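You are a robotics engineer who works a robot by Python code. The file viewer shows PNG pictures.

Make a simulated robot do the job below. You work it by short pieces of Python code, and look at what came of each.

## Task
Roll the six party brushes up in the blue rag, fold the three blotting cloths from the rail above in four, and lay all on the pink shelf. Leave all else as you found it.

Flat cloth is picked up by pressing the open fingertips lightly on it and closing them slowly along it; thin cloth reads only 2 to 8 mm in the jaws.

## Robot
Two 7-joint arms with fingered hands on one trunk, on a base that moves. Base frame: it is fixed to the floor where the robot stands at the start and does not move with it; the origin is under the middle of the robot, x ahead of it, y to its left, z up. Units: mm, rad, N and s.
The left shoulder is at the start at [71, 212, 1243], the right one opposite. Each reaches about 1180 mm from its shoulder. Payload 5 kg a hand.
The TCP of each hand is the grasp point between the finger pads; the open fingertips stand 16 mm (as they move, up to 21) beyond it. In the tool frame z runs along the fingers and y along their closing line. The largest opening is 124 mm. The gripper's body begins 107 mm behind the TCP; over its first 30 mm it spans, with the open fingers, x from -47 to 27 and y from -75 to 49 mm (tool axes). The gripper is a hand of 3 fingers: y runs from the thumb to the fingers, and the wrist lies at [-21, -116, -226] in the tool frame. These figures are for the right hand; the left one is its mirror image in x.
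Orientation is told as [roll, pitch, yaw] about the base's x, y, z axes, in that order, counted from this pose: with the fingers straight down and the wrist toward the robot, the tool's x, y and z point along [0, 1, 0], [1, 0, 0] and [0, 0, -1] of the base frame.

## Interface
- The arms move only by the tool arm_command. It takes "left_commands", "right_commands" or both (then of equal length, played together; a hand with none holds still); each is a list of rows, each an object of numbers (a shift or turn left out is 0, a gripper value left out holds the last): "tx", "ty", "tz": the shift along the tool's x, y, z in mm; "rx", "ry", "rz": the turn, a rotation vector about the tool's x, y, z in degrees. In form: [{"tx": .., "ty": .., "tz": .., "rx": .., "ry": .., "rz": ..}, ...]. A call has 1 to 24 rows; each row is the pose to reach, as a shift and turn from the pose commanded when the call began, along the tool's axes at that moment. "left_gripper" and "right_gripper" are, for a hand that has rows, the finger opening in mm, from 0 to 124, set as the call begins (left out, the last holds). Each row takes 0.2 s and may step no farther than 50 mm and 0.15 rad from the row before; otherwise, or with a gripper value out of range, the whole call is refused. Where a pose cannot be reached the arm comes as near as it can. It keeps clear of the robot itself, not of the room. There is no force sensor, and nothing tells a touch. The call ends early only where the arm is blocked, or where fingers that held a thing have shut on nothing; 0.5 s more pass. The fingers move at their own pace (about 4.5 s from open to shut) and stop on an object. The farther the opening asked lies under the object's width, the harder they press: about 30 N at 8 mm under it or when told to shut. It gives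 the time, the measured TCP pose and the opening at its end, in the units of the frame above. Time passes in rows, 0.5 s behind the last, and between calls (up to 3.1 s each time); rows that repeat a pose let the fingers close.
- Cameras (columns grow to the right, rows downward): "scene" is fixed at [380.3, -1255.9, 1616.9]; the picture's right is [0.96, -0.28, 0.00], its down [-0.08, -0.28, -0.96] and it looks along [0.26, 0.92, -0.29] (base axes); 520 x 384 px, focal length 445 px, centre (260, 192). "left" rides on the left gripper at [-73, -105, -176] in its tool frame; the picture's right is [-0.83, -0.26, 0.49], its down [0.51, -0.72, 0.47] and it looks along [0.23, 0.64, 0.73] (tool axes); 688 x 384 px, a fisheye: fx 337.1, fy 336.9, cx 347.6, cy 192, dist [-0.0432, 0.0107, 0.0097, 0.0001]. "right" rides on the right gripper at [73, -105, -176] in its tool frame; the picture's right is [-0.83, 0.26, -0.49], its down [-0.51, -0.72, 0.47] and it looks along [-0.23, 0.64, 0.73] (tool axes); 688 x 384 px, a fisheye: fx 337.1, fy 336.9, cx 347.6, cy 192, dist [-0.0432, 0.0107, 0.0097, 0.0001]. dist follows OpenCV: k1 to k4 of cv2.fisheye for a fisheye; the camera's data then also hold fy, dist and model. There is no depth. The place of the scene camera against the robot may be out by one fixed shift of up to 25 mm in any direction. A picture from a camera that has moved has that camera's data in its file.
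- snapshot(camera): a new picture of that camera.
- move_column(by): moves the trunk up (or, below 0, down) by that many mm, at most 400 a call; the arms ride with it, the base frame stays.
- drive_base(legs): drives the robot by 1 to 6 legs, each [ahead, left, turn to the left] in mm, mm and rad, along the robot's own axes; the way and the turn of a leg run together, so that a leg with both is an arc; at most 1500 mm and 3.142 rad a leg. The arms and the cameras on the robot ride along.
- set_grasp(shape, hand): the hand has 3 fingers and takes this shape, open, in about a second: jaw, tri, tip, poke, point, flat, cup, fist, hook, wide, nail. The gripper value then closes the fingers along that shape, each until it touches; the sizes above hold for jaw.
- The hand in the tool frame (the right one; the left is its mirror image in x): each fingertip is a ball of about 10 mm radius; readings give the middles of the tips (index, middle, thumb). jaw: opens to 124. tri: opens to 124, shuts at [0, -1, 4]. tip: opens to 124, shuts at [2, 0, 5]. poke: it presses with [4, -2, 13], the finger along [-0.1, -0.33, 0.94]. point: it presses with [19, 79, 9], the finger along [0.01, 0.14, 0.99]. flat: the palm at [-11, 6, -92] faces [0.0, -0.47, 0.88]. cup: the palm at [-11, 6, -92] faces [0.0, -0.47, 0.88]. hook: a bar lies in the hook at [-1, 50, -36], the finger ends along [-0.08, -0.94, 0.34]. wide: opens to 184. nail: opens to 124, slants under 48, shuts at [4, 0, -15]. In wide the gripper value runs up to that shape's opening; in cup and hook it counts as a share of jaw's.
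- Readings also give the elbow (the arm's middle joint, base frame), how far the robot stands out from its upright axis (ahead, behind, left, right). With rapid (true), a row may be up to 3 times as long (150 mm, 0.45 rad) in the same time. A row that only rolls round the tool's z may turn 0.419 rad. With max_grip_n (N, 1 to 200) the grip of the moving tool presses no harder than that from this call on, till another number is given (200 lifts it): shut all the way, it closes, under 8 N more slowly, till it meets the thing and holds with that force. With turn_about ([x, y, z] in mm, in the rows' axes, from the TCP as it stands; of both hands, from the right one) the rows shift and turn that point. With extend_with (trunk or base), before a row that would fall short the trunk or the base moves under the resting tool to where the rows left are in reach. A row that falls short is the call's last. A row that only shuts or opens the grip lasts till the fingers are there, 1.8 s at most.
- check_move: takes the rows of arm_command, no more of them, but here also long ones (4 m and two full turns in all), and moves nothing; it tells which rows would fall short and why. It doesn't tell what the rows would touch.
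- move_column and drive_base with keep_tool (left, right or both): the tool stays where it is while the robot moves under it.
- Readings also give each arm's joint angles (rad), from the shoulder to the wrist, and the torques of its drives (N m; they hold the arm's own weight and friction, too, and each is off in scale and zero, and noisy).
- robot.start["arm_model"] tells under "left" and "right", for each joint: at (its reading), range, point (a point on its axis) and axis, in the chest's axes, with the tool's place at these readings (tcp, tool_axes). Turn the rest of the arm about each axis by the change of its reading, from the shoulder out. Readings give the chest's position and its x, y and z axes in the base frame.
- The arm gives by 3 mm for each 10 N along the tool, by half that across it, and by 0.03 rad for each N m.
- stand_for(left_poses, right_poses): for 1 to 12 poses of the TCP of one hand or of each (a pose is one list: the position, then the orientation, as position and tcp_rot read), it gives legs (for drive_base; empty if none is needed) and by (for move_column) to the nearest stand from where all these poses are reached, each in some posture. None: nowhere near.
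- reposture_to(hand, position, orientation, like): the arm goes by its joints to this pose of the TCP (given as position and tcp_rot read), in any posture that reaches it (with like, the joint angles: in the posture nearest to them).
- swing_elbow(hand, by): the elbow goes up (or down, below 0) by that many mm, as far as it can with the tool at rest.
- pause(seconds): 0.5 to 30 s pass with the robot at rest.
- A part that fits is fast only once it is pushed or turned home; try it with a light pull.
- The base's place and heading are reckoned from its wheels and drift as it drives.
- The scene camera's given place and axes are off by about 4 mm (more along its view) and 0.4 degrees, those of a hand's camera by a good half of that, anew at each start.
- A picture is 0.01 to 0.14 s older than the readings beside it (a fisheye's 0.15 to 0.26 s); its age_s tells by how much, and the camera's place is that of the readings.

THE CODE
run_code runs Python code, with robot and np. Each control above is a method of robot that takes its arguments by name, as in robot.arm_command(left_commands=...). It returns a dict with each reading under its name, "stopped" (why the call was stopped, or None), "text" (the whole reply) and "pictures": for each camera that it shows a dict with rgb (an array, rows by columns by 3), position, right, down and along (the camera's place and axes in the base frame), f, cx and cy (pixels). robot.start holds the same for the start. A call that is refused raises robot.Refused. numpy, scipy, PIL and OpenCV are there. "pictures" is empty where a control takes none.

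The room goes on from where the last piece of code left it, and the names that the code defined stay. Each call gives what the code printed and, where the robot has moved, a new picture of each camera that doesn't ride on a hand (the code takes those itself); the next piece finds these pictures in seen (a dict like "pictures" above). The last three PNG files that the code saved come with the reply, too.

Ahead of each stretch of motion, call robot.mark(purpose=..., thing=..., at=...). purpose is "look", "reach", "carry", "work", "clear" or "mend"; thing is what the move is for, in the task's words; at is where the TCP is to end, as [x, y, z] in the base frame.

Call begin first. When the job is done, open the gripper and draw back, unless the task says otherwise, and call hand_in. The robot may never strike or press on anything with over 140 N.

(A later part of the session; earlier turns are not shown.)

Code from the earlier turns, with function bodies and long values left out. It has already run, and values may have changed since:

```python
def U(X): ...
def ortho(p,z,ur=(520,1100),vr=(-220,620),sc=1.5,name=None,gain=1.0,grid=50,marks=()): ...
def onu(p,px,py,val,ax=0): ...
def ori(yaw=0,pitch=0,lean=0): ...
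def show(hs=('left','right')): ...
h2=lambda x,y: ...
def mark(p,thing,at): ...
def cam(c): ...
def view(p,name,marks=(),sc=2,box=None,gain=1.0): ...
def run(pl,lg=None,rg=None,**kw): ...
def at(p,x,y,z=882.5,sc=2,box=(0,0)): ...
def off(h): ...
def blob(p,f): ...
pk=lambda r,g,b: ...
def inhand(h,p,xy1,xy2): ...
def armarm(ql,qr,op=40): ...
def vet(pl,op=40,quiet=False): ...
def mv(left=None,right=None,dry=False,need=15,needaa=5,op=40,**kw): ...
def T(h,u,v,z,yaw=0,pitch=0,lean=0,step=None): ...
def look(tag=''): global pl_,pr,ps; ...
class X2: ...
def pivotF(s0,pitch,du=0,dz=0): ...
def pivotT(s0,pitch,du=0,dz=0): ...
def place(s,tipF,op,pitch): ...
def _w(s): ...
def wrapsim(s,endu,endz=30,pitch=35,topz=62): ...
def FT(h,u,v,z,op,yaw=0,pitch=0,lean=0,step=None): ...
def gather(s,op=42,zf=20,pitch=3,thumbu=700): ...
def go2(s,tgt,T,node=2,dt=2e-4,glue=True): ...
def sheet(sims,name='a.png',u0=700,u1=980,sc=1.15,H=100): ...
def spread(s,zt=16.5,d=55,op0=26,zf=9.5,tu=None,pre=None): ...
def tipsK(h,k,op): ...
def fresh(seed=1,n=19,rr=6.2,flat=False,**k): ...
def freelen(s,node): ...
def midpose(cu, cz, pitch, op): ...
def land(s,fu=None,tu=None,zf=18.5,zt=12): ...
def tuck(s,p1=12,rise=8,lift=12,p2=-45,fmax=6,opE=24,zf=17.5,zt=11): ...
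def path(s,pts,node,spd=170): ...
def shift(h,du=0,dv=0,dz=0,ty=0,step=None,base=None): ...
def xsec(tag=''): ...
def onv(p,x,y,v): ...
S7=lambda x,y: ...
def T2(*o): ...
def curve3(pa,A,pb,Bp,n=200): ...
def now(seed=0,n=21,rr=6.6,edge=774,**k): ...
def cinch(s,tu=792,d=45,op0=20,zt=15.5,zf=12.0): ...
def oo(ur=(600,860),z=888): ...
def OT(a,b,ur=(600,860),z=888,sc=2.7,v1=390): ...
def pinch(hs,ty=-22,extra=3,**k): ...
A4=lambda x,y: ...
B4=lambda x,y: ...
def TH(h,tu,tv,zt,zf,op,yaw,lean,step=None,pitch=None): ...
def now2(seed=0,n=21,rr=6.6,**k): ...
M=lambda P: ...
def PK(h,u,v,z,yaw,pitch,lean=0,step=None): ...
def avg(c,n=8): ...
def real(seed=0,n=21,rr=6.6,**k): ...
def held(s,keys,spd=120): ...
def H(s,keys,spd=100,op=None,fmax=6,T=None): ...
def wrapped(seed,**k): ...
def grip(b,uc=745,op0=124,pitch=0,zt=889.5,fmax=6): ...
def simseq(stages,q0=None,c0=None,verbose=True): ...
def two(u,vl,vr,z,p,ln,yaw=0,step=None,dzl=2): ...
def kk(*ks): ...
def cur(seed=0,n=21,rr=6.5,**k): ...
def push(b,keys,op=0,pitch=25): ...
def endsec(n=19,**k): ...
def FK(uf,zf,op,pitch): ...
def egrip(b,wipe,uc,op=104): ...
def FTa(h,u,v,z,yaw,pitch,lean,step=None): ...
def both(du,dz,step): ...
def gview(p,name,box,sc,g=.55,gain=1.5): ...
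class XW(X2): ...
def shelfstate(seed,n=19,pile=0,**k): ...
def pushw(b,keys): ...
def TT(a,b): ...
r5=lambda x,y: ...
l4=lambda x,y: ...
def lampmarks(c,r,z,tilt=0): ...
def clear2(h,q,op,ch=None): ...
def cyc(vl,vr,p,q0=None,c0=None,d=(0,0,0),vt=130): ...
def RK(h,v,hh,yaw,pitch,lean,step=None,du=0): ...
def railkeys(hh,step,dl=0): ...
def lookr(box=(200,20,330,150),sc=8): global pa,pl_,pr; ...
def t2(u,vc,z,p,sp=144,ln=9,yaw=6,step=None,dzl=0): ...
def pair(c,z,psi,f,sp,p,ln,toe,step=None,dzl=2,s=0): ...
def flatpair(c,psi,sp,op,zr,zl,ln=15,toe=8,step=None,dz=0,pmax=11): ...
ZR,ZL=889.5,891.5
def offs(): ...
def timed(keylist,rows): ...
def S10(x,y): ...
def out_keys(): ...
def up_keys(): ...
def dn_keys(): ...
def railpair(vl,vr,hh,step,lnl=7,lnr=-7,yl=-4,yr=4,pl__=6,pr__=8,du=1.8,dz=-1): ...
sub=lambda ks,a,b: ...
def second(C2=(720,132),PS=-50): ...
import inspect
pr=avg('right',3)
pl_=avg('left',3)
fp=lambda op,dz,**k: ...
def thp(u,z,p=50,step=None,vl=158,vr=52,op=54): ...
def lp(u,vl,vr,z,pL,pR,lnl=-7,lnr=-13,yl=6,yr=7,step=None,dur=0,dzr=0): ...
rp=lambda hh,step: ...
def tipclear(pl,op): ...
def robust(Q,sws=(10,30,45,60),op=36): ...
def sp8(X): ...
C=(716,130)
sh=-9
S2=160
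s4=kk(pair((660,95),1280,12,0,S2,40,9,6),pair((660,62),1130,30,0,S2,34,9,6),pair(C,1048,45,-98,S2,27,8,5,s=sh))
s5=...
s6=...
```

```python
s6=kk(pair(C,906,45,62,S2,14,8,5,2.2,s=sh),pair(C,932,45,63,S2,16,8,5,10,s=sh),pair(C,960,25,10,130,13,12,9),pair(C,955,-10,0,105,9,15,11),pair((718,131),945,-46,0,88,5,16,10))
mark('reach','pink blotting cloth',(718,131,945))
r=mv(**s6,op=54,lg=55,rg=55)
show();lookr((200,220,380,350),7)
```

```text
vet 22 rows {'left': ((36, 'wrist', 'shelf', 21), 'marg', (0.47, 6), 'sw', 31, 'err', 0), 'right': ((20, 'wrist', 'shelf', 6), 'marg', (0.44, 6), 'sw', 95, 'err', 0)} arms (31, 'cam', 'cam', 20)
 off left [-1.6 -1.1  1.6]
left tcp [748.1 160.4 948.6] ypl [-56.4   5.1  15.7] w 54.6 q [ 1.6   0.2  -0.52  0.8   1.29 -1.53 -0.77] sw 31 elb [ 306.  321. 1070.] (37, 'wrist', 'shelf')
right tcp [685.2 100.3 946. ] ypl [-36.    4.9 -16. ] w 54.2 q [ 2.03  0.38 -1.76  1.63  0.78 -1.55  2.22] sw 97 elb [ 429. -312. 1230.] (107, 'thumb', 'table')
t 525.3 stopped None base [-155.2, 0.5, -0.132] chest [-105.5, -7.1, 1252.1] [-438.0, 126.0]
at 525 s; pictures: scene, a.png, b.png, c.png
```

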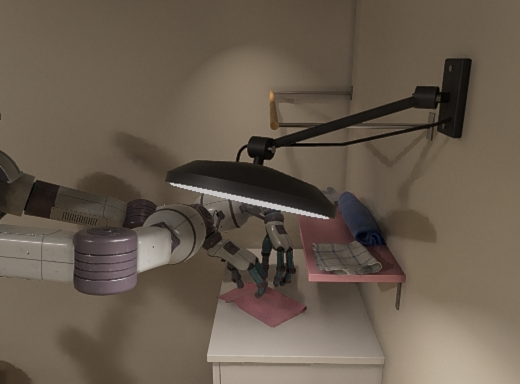

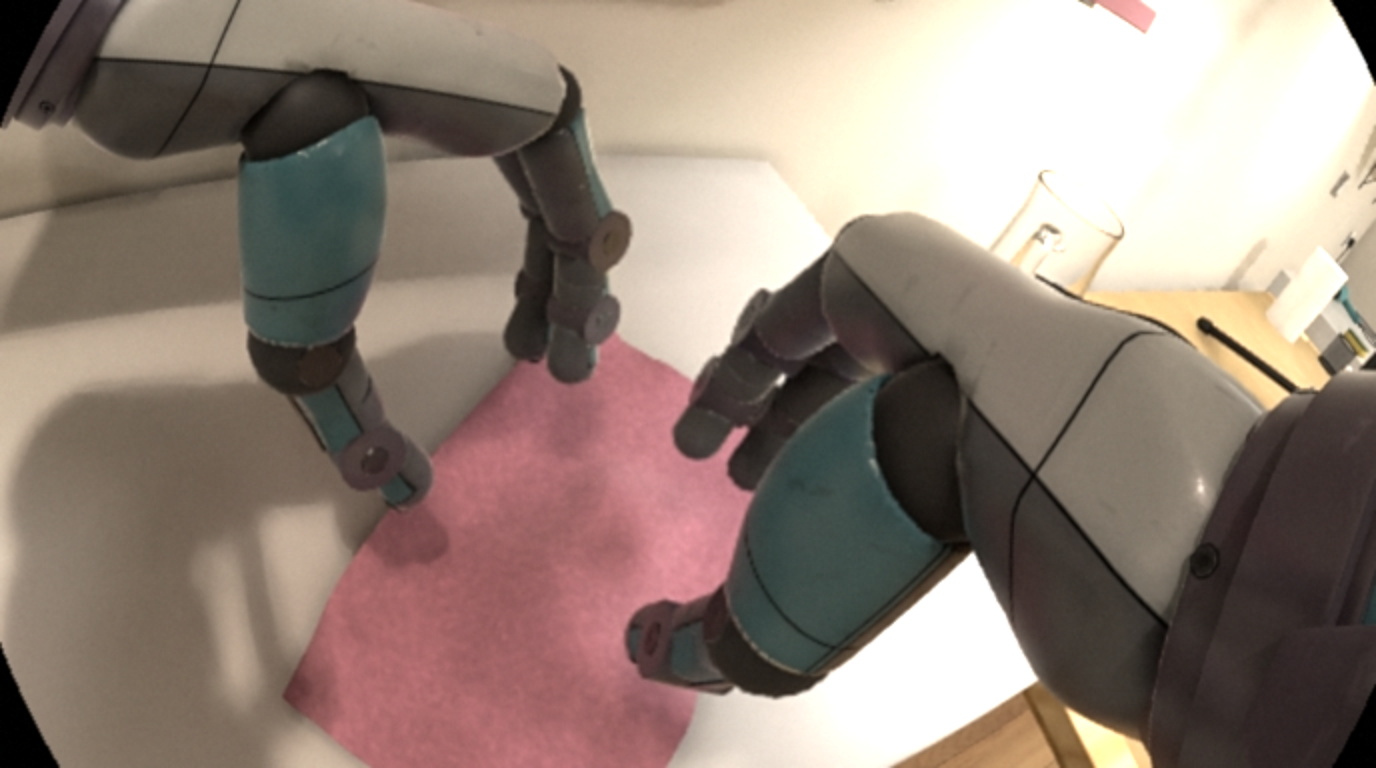

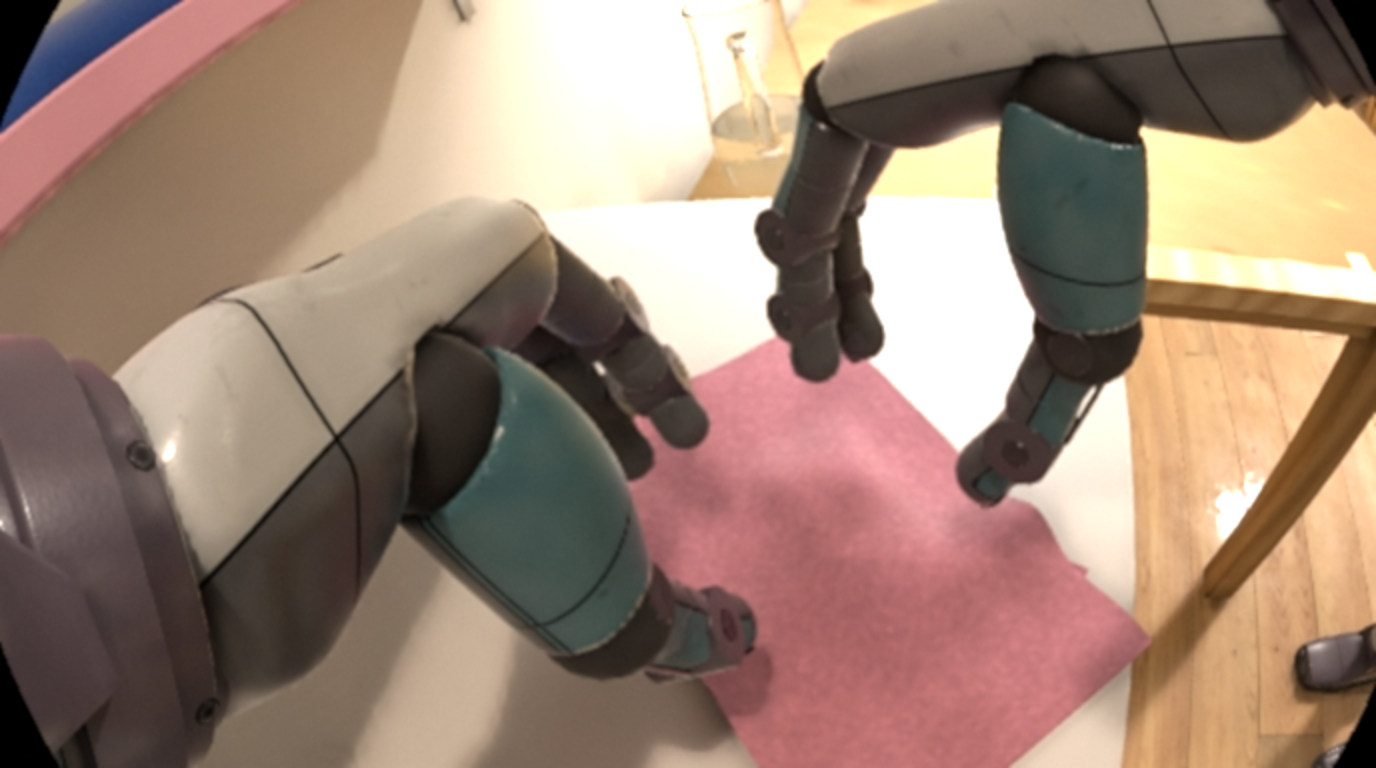

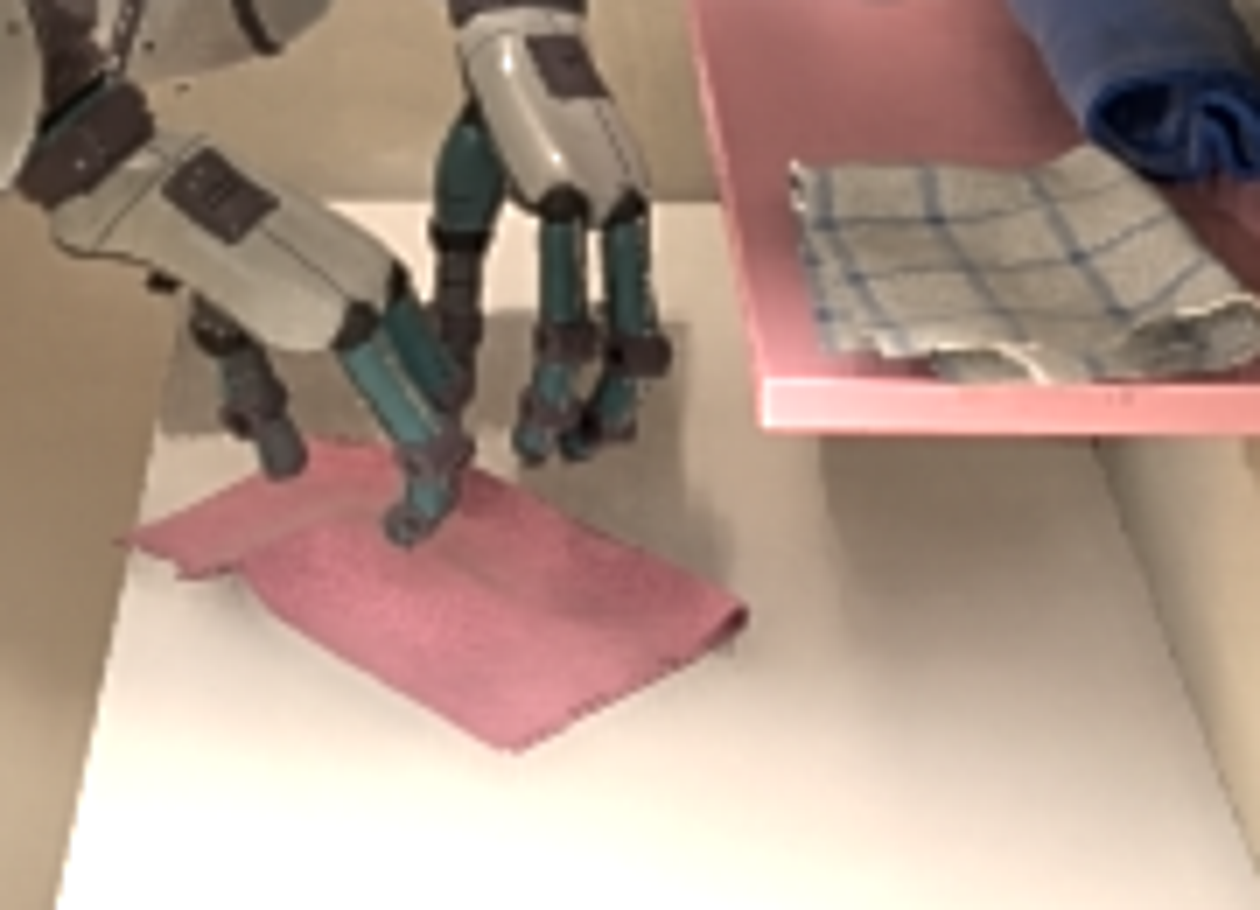

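```python
C2=(718,130);PS=-45
k=flatpair(C2,PS,83,54,ZR,ZL,toe=8.5)
def marks_(k,op):
    mk=[]
    for h,kq in zip(('left','right'),k):
        s=-1 if h=='left' else 1
        for nm,t in (('ix',[s*9,op/2+9.7,4.5]),('mid',[-s*16,op/2+9.7,4.7]),('th',[0,-op/2-10.3,3.2])):
            X=U(kq[0]+kq[1]@np.array(t));mk.append(X)
    return mk
mk=marks_(k,54)
ortho(pl_,880,ur=(540,900),vr=(-60,320),sc=2.6,name='a.png',gain=1.3,marks=mk);
ortho(pr,880,ur=(540,900),vr=(-60,320),sc=2.6,name='b.png',gain=1.3,marks=mk);
pa=avg('scene',12);view(pa,'c.png',sc=14,box=(212,275,312,335),gain=2.0)
```

```text
at 525 s; pictures: a.png, b.png, c.png
```

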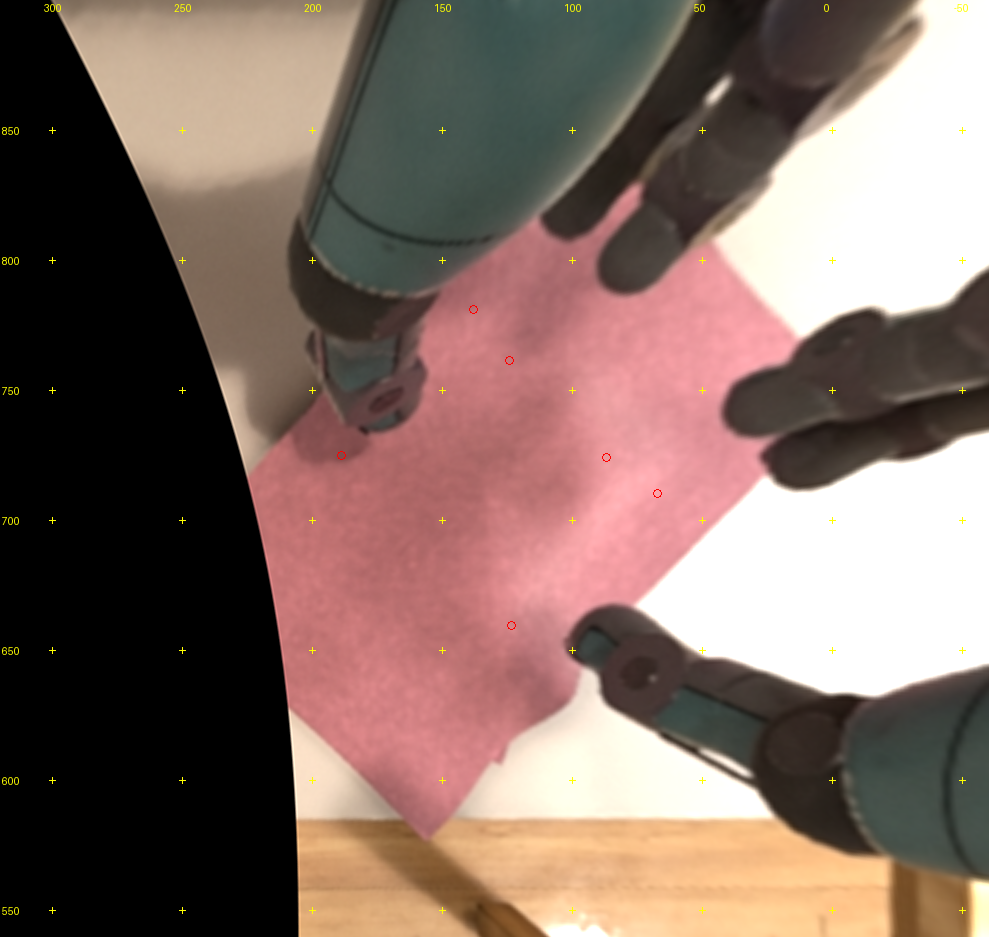

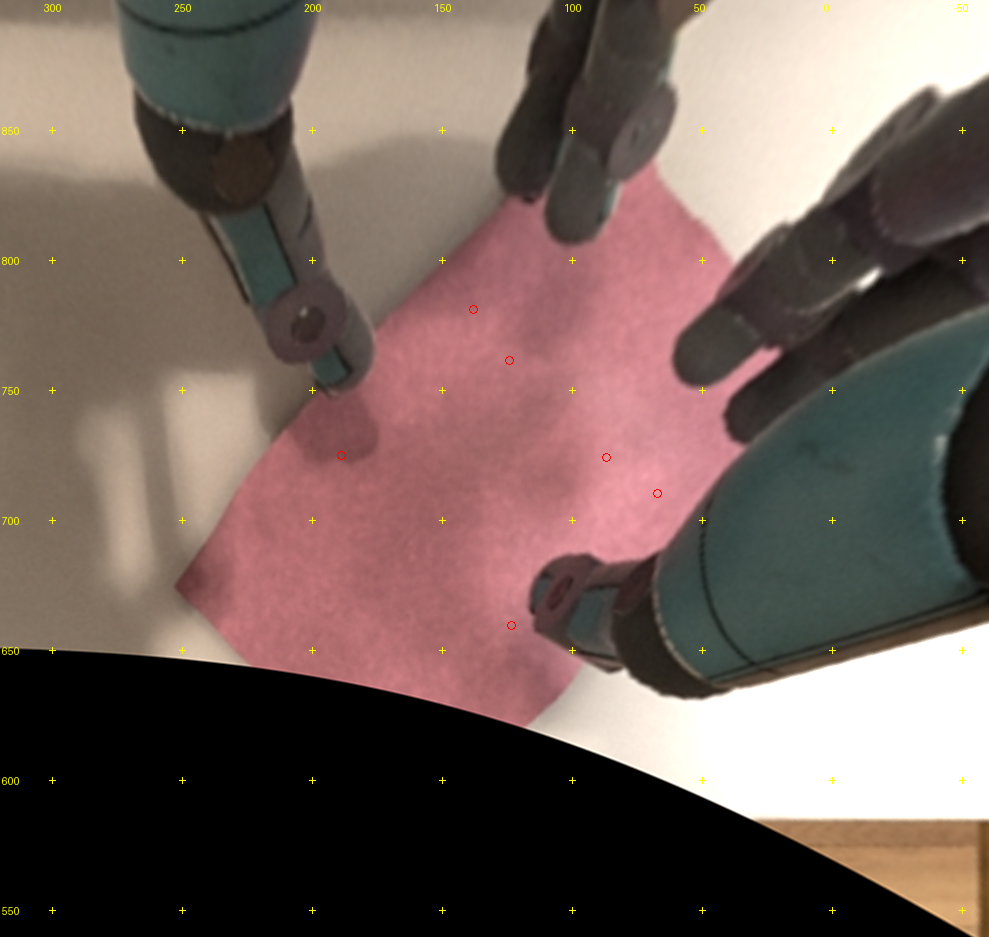

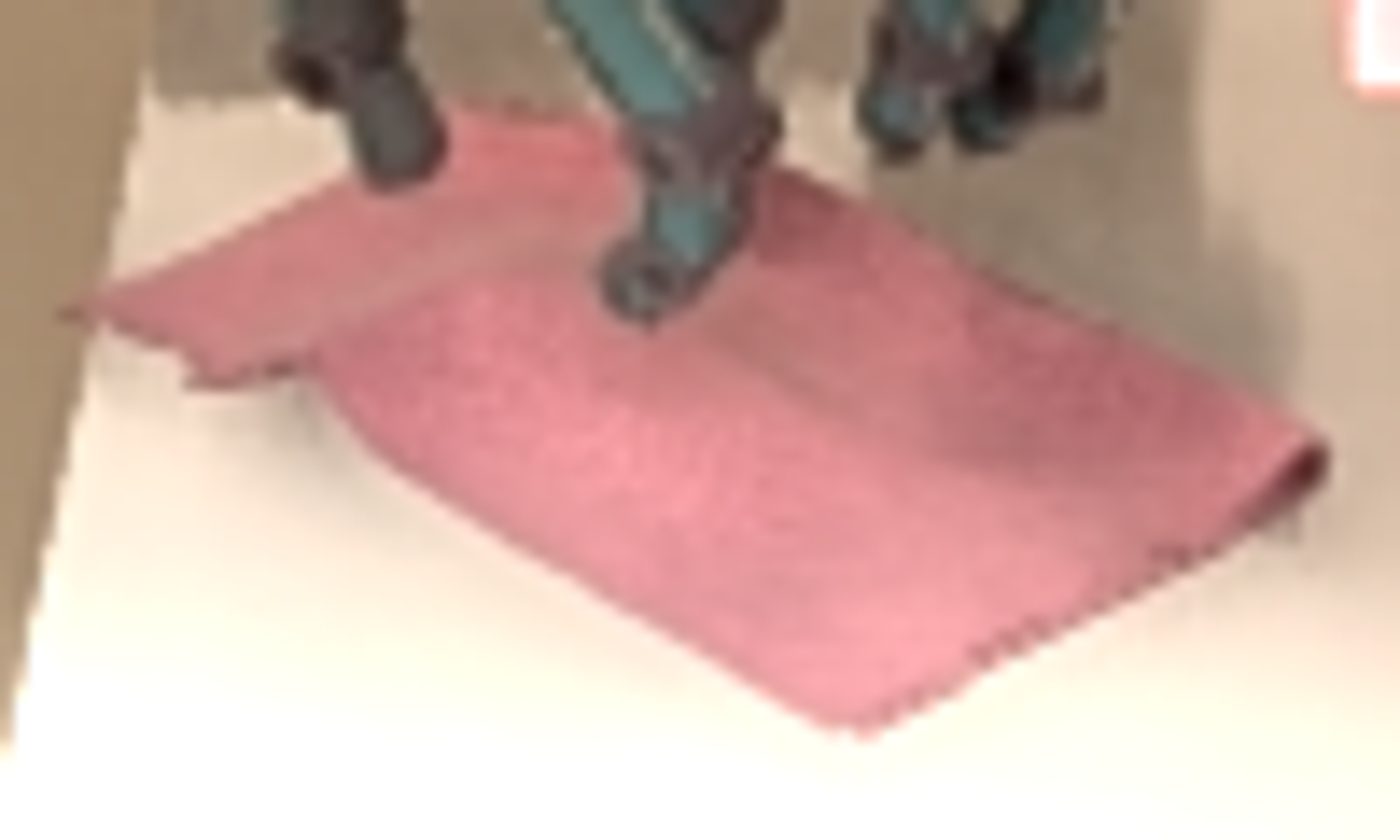

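```python
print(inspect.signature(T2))
print('ridge',T2((pa,212+310/14-.5,275+352/14-.5),(pl_,*h2(1035,507))),'tooth',T2((pa,212+188/14-.5,275+386/14-.5),(pl_,*h2(1087,574))),'corner',T2((pa,212+62/14-.5,275+314/14-.5),(pl_,*h2(1149,640))))
for q in [(212+858/14-.5,275+738/14-.5),(212+1325/14-.5,275+480/14-.5)]: print(np.round(onu(pa,*q,879,2)))
def raised(k,pitch,op=54):
    """right key with the same middle fingertip place but another pitch"""
    l,r_=k;f=np.array([-16,op/2+9.7,4.7]);X=r_[0]+r_[1]@f
    R=ori(PS+8.5,pitch,-15);return l,(X-R@f,R,r_[2])
C2=(718,130);C3=(744,78);PS=-45
fq=lambda c,dz,step=None:flatpair(c,PS,83,54,ZR,ZL,toe=8.5,dz=dz,step=step)
d1=kk(raised(fq(C2,14),-8),raised(fq(C2,-.5,6),-8));d2=kk(raised(fq(C3,-.5,9),-8));d3=kk(fq(C3,-2.5))
d4=kk(pair(C3,915,PS,0,83,11,15,8.5,8),pair((738,84),948,PS,0,84,15,15,9,14),pair((722,98),985,PS,0,85,19,15,9.5,22),pair((700,108),1030,-42,0,86,24,15,10,26),pair((688,115),1068,-25,0,86,29,15,10,30))
print(np.round(marks_(raised(fq(C2,-.5),-8),54)))
simseq([(d1,54,(0,0,0)),(d2,54,(0,0,0)),(d3,54,(0,0,0)),(d4,10,(0,0,0))]);
```

```text
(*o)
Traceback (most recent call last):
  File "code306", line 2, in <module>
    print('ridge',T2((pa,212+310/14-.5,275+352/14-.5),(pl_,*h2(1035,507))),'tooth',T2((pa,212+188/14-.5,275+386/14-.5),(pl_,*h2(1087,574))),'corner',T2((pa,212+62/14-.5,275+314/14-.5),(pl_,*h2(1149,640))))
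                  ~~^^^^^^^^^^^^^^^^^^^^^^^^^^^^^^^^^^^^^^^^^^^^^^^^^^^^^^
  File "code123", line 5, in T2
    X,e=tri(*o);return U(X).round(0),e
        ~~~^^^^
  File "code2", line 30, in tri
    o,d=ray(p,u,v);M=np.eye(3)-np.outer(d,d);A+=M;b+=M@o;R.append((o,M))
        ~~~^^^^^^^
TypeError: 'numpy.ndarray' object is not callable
at 525 s; pictures: none, as the robot has not moved
```

```python
import linecache, ast
defs=[]
for nm in [k for k in linecache.cache if k.startswith('code')]:
    s=''.join(linecache.getlines(nm))
    if 'def ray(' in s and 'linecache' not in s:
        for nd in ast.parse(s).body:
            if isinstance(nd,ast.FunctionDef) and nd.name=='ray': defs.append((nm,ast.get_source_segment(s,nd)))
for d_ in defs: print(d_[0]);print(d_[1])
exec(defs[-1][1],globals())
print('ridge',T2((pa,212+310/14-.5,275+352/14-.5),(pl_,*h2(1035,507))),'tooth',T2((pa,212+188/14-.5,275+386/14-.5),(pl_,*h2(1087,574))),'corner',T2((pa,212+62/14-.5,275+314/14-.5),(pl_,*h2(1149,640))))
for q in [(212+858/14-.5,275+738/14-.5),(212+1325/14-.5,275+480/14-.5)]: print(np.round(onu(pa,*q,879,2)))
def raised(k,pitch,op=54):
    """right key with the same middle fingertip place but another pitch"""
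    l,r_=k;f=np.array([-16,op/2+9.7,4.7]);X=r_[0]+r_[1]@f
    R=ori(PS+8.5,pitch,-15);return l,(X-R@f,R,r_[2])
C2=(718,130);C3=(744,78);PS=-45
fq=lambda c,dz,step=None:flatpair(c,PS,83,54,ZR,ZL,toe=8.5,dz=dz,step=step)
d1=kk(raised(fq(C2,14),-8),raised(fq(C2,-.5,6),-8));d2=kk(raised(fq(C3,-.5,9),-8));d3=kk(fq(C3,-2.5))
d4=kk(pair(C3,915,PS,0,83,11,15,8.5,8),pair((738,84),948,PS,0,84,15,15,9,14),pair((722,98),985,PS,0,85,19,15,9.5,22),pair((700,108),1030,-42,0,86,24,15,10,26),pair((688,115),1068,-25,0,86,29,15,10,30))
print(np.round(marks_(raised(fq(C2,-.5),-8),54)))
simseq([(d1,54,(0,0,0)),(d2,54,(0,0,0)),(d3,54,(0,0,0)),(d4,10,(0,0,0))]);
```

```text
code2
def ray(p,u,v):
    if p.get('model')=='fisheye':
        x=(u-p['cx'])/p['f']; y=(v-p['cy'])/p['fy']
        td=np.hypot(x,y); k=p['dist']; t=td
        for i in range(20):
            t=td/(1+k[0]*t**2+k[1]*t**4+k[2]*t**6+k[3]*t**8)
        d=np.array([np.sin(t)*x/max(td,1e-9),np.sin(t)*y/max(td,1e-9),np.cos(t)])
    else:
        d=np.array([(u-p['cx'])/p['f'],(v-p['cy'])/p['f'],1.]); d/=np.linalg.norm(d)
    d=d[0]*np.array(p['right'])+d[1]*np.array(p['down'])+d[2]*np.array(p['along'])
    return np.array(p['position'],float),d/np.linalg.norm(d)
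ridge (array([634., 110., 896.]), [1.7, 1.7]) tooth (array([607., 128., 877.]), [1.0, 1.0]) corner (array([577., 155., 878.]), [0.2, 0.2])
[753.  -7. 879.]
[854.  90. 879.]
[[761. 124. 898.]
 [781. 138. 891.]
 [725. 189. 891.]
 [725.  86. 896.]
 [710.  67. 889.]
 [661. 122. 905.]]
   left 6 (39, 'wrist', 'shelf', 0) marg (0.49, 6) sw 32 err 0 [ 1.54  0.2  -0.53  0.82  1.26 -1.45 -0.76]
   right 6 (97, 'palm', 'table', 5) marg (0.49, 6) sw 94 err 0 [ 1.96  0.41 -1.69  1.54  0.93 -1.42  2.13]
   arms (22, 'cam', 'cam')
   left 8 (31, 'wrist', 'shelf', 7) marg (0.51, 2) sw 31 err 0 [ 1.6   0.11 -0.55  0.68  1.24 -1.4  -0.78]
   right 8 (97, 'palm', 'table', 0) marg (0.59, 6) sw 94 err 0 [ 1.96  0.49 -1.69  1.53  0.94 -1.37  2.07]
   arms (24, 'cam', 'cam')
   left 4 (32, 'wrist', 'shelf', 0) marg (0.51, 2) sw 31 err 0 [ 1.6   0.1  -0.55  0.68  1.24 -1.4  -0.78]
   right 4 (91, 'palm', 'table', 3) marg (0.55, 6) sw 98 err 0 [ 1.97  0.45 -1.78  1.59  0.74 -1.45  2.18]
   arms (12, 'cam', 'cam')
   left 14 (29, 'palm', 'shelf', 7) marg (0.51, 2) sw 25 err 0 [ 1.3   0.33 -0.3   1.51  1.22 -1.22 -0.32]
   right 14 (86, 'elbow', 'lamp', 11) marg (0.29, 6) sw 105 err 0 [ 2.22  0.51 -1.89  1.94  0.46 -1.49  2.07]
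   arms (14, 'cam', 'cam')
at 525 s; pictures: none, as the robot has not moved
```

```python
d1=kk(raised(fq(C2,14),-12),raised(fq(C2,-.5,6),-12));d2=kk(raised(fq(C3,-.5,8),-12))
mark('mend','pink blotting cloth',(744,78,896))
r=mv(**d1,op=54,smooth=1);print(offs())
r=mv(**d2,op=54,smooth=1);print(offs())
lookr((200,220,380,350),7)
```

```text
vet 6 rows {'left': ((39, 'wrist', 'shelf', 0), 'marg', (0.49, 6), 'sw', 32, 'err', 0), 'right': ((97, 'palm', 'table', 5), 'marg', (0.49, 6), 'sw', 92, 'err', 0)} arms (26, 'cam', 'cam', 1)
 off left [-1.9 -0.9  1.9]
 off right [-1.8 -0.7  1. ]
[array([-1.9, -0.9,  1.9]), array([-1.8, -0.7,  1. ])]
 vet 9 rows {'left': ((31, 'wrist', 'shelf', 8), 'marg', (0.5, 2), 'sw', 31, 'err', 0), 'right': ((97, 'palm', 'table', 0), 'marg', (0.61, 6), 'sw', 93, 'err', 0)} arms (34, 'cam', 'cam', 0)
[array([-1.3, -1.5,  1.2]), array([-1.2, -0.2,  1.1])]
at 529 s; pictures: scene, a.png, b.png, c.png
```

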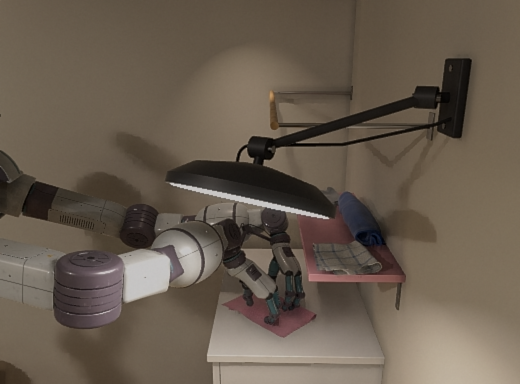

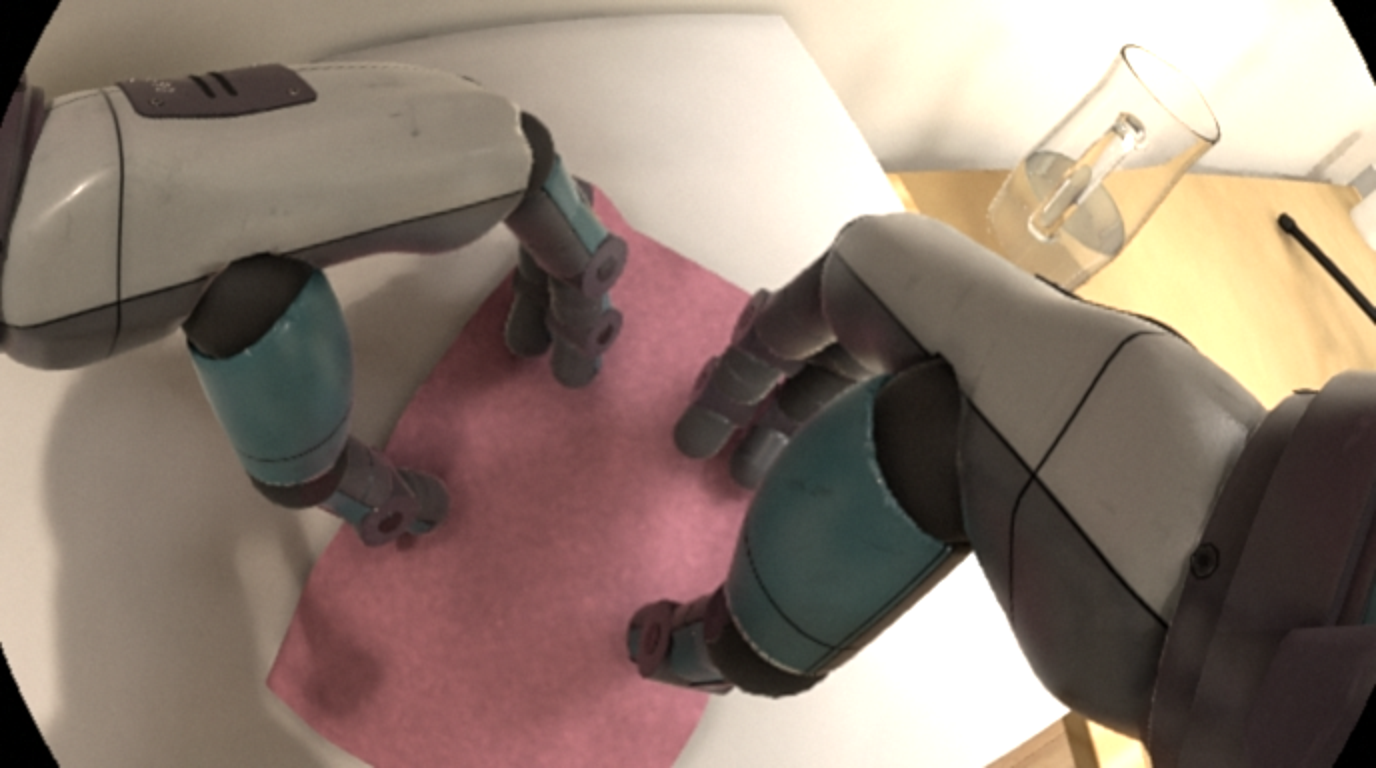

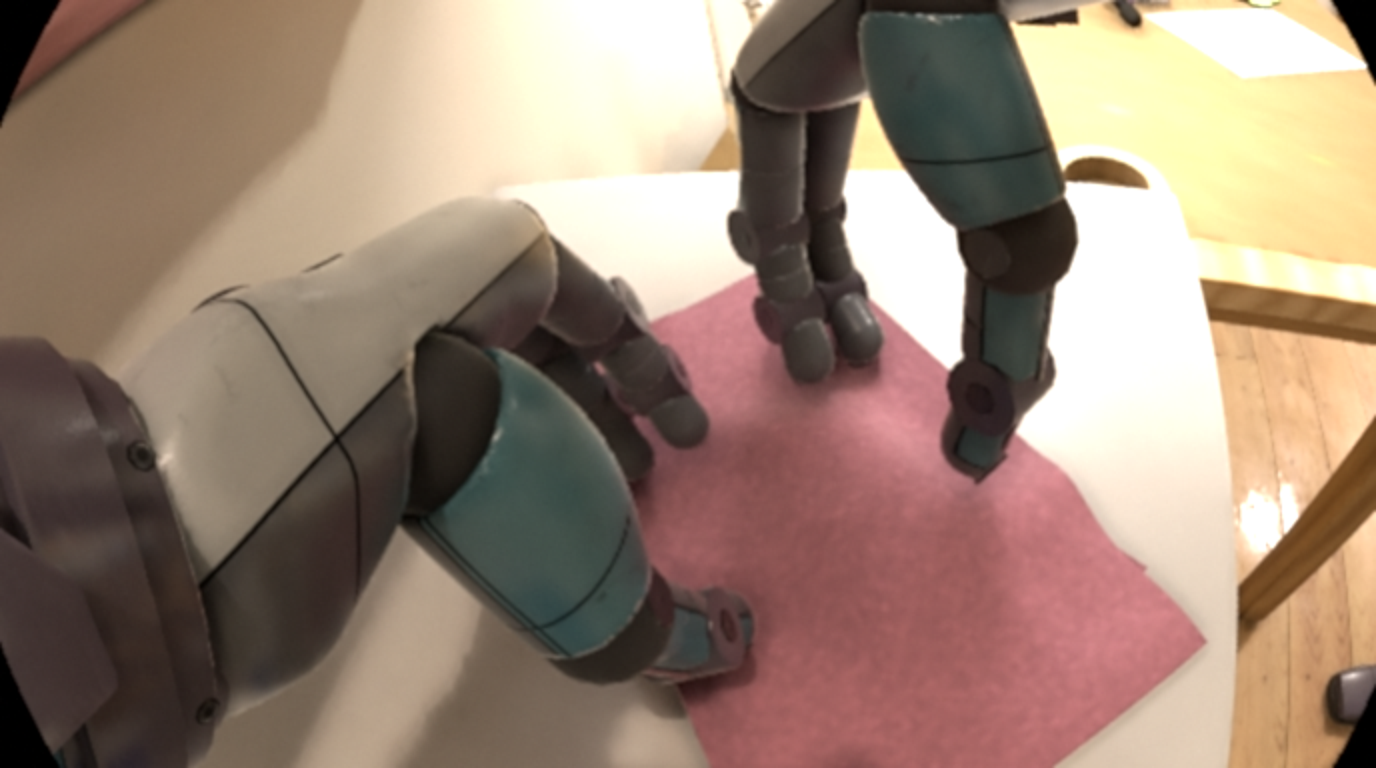

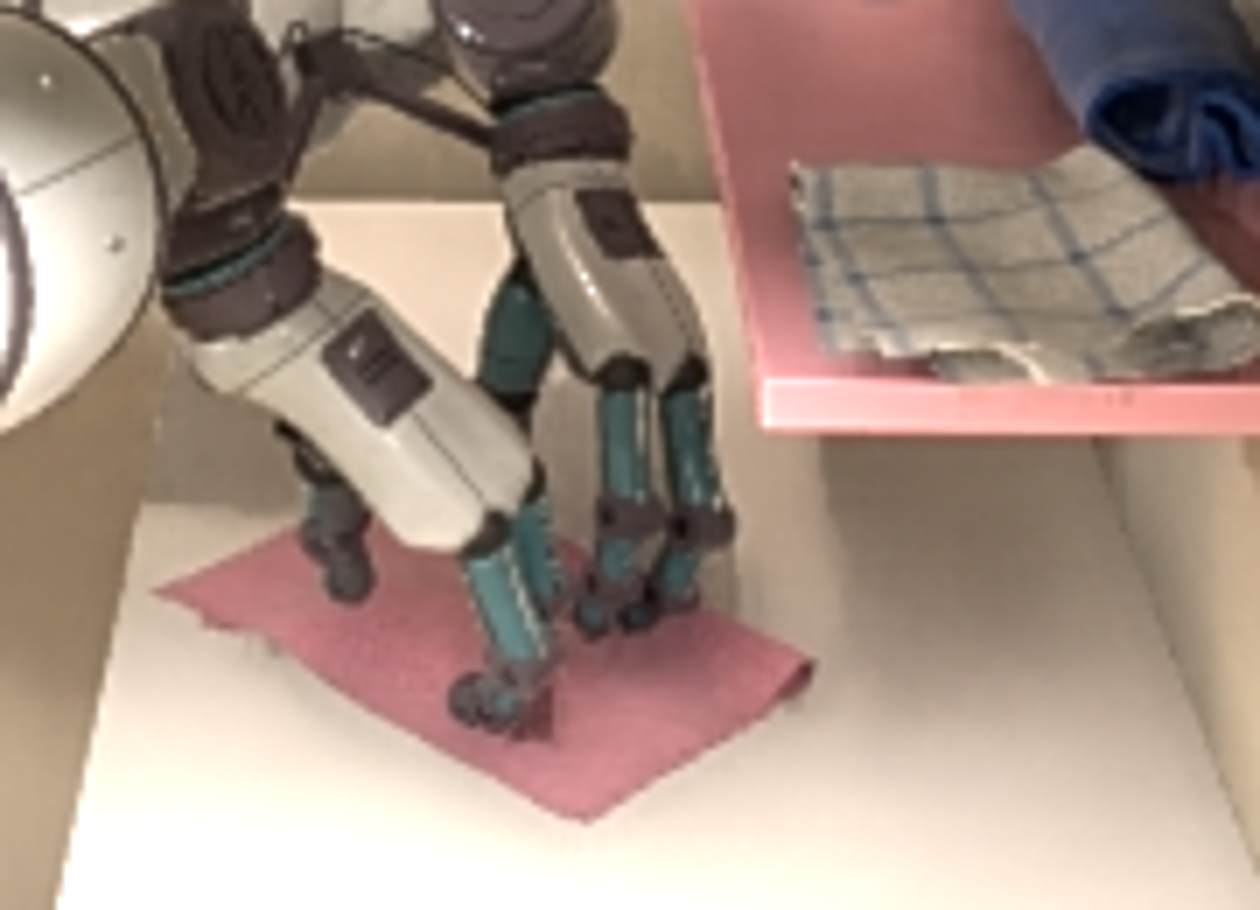

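```python
mk=marks_(fq(C3,0),54)
ortho(pl_,879,ur=(560,920),vr=(-100,280),sc=2.6,name='a.png',gain=1.3,marks=mk);
ortho(pr,880,ur=(560,920),vr=(-100,280),sc=2.6,name='b.png',gain=1.3,marks=mk);
pa=avg('scene',16);view(pa,'c.png',sc=14,box=(218,283,320,342),gain=2.0)
```

```text
at 529 s; pictures: a.png, b.png, c.png
```

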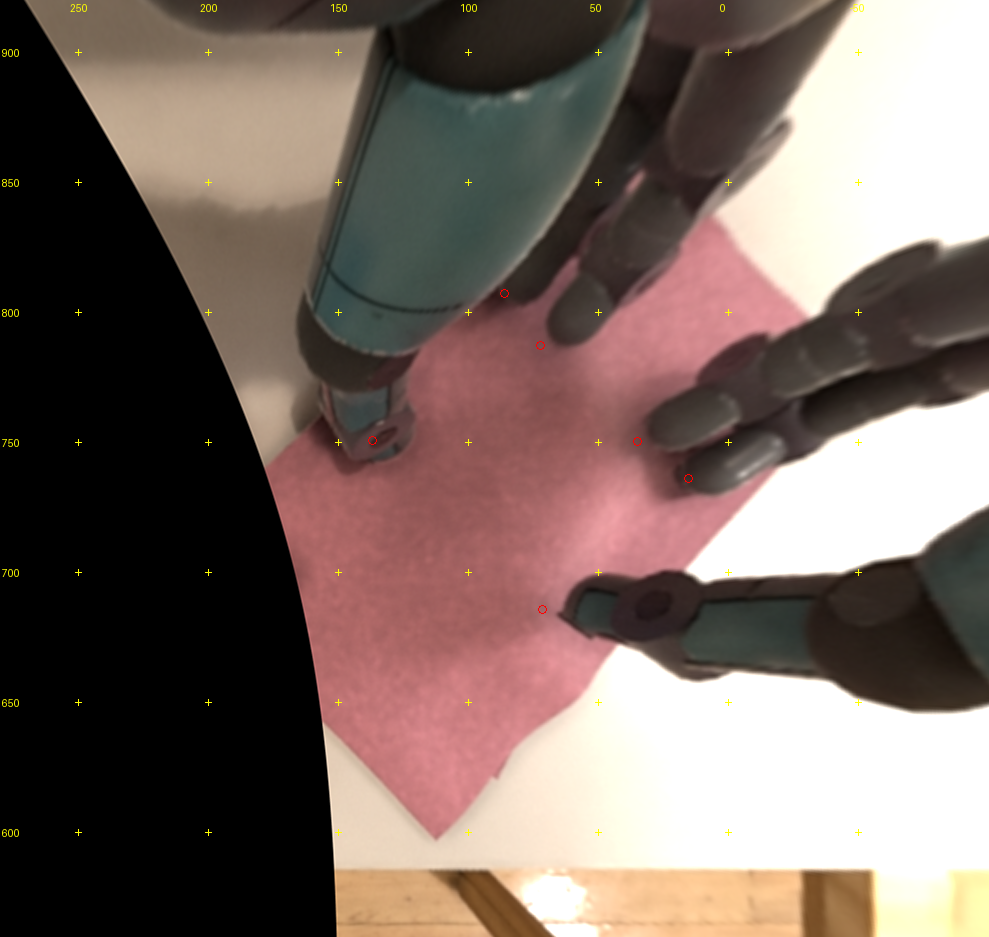

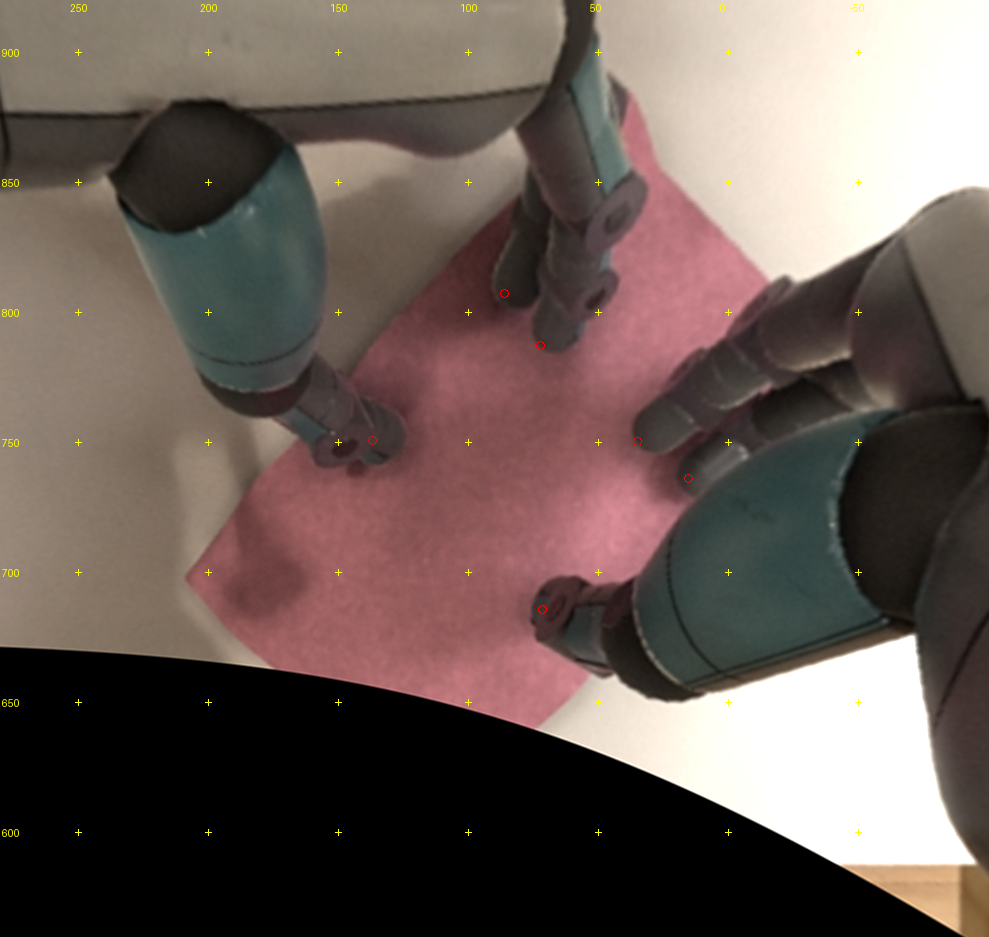

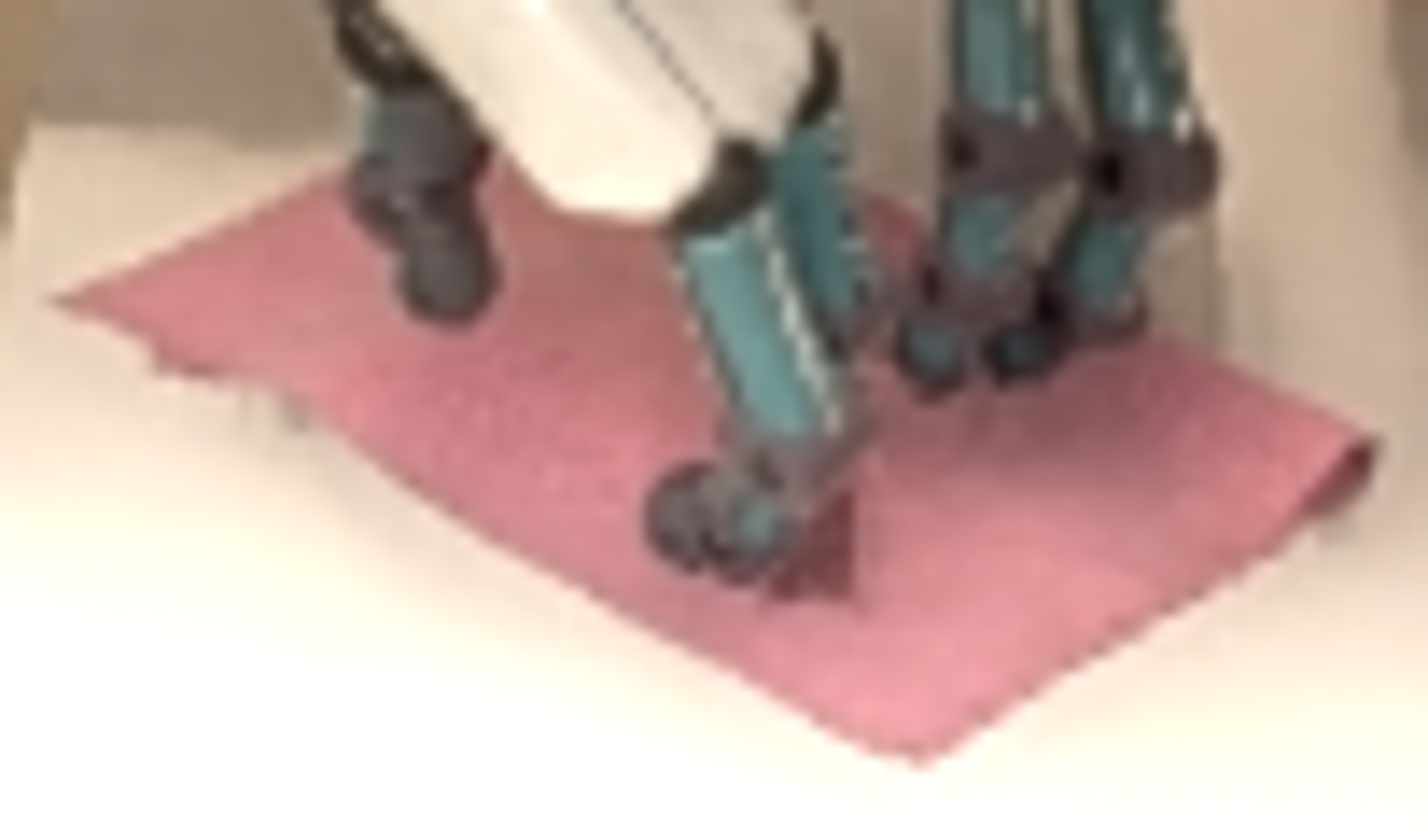

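```python
mark('work','pink blotting cloth',(744,78,897))
r=mv(**kk(fq(C3,-2.5)),op=54,smooth=.8,rot=.1);print(offs())
fp=lambda op,dz,**k:flatpair(C3,PS,83,op,ZR,ZL,toe=8.5,dz=dz,**k)
r=run(timed([fp(28,-2),fp(10,-1.5),fp(8,0)],[5,3,3]),lg=0,rg=0,max_grip_n=15)
print(offs());show();lookr((200,220,380,350),7)
```

```text
vet 4 rows {'left': ((32, 'wrist', 'shelf', 0), 'marg', (0.5, 2), 'sw', 30, 'err', 0), 'right': ((91, 'palm', 'table', 3), 'marg', (0.55, 6), 'sw', 97, 'err', 0)} arms (12, 'cam', 'cam', 2)
 off left [-2.  -1.   2.4]
 off right [-2.2  0.4  5.3]
[array([-2. , -1. ,  2.4]), array([-2.2,  0.4,  5.3])]
 off left [-1.8 -0.6  1.9]
 off right [-2.4  0.   3.7]
[array([-1.8, -0.6,  1.9]), array([-2.4,  0. ,  3.7])]
left tcp [771.5 106.8 899.3] ypl [-53.6  10.8  15. ] w 0.0 q [ 1.54  0.12 -0.48  0.75  1.27 -1.37 -0.82] sw 28 elb [ 304.  288. 1043.] (49, 'wrist', 'shelf')
right tcp [712.2  48.7 899.1] ypl [-36.7  11.  -15.2] w 0.0 q [ 1.98  0.42 -1.83  1.61  0.64 -1.52  2.23] sw 99 elb [ 424. -332. 1208.] (58, 'thumb', 'table')
t 534.1 stopped None base [-155.2, 0.5, -0.132] chest [-106.7, -7.0, 1253.7] [-438.0, 126.0]
at 534 s; pictures: scene, a.png, b.png, c.png
```

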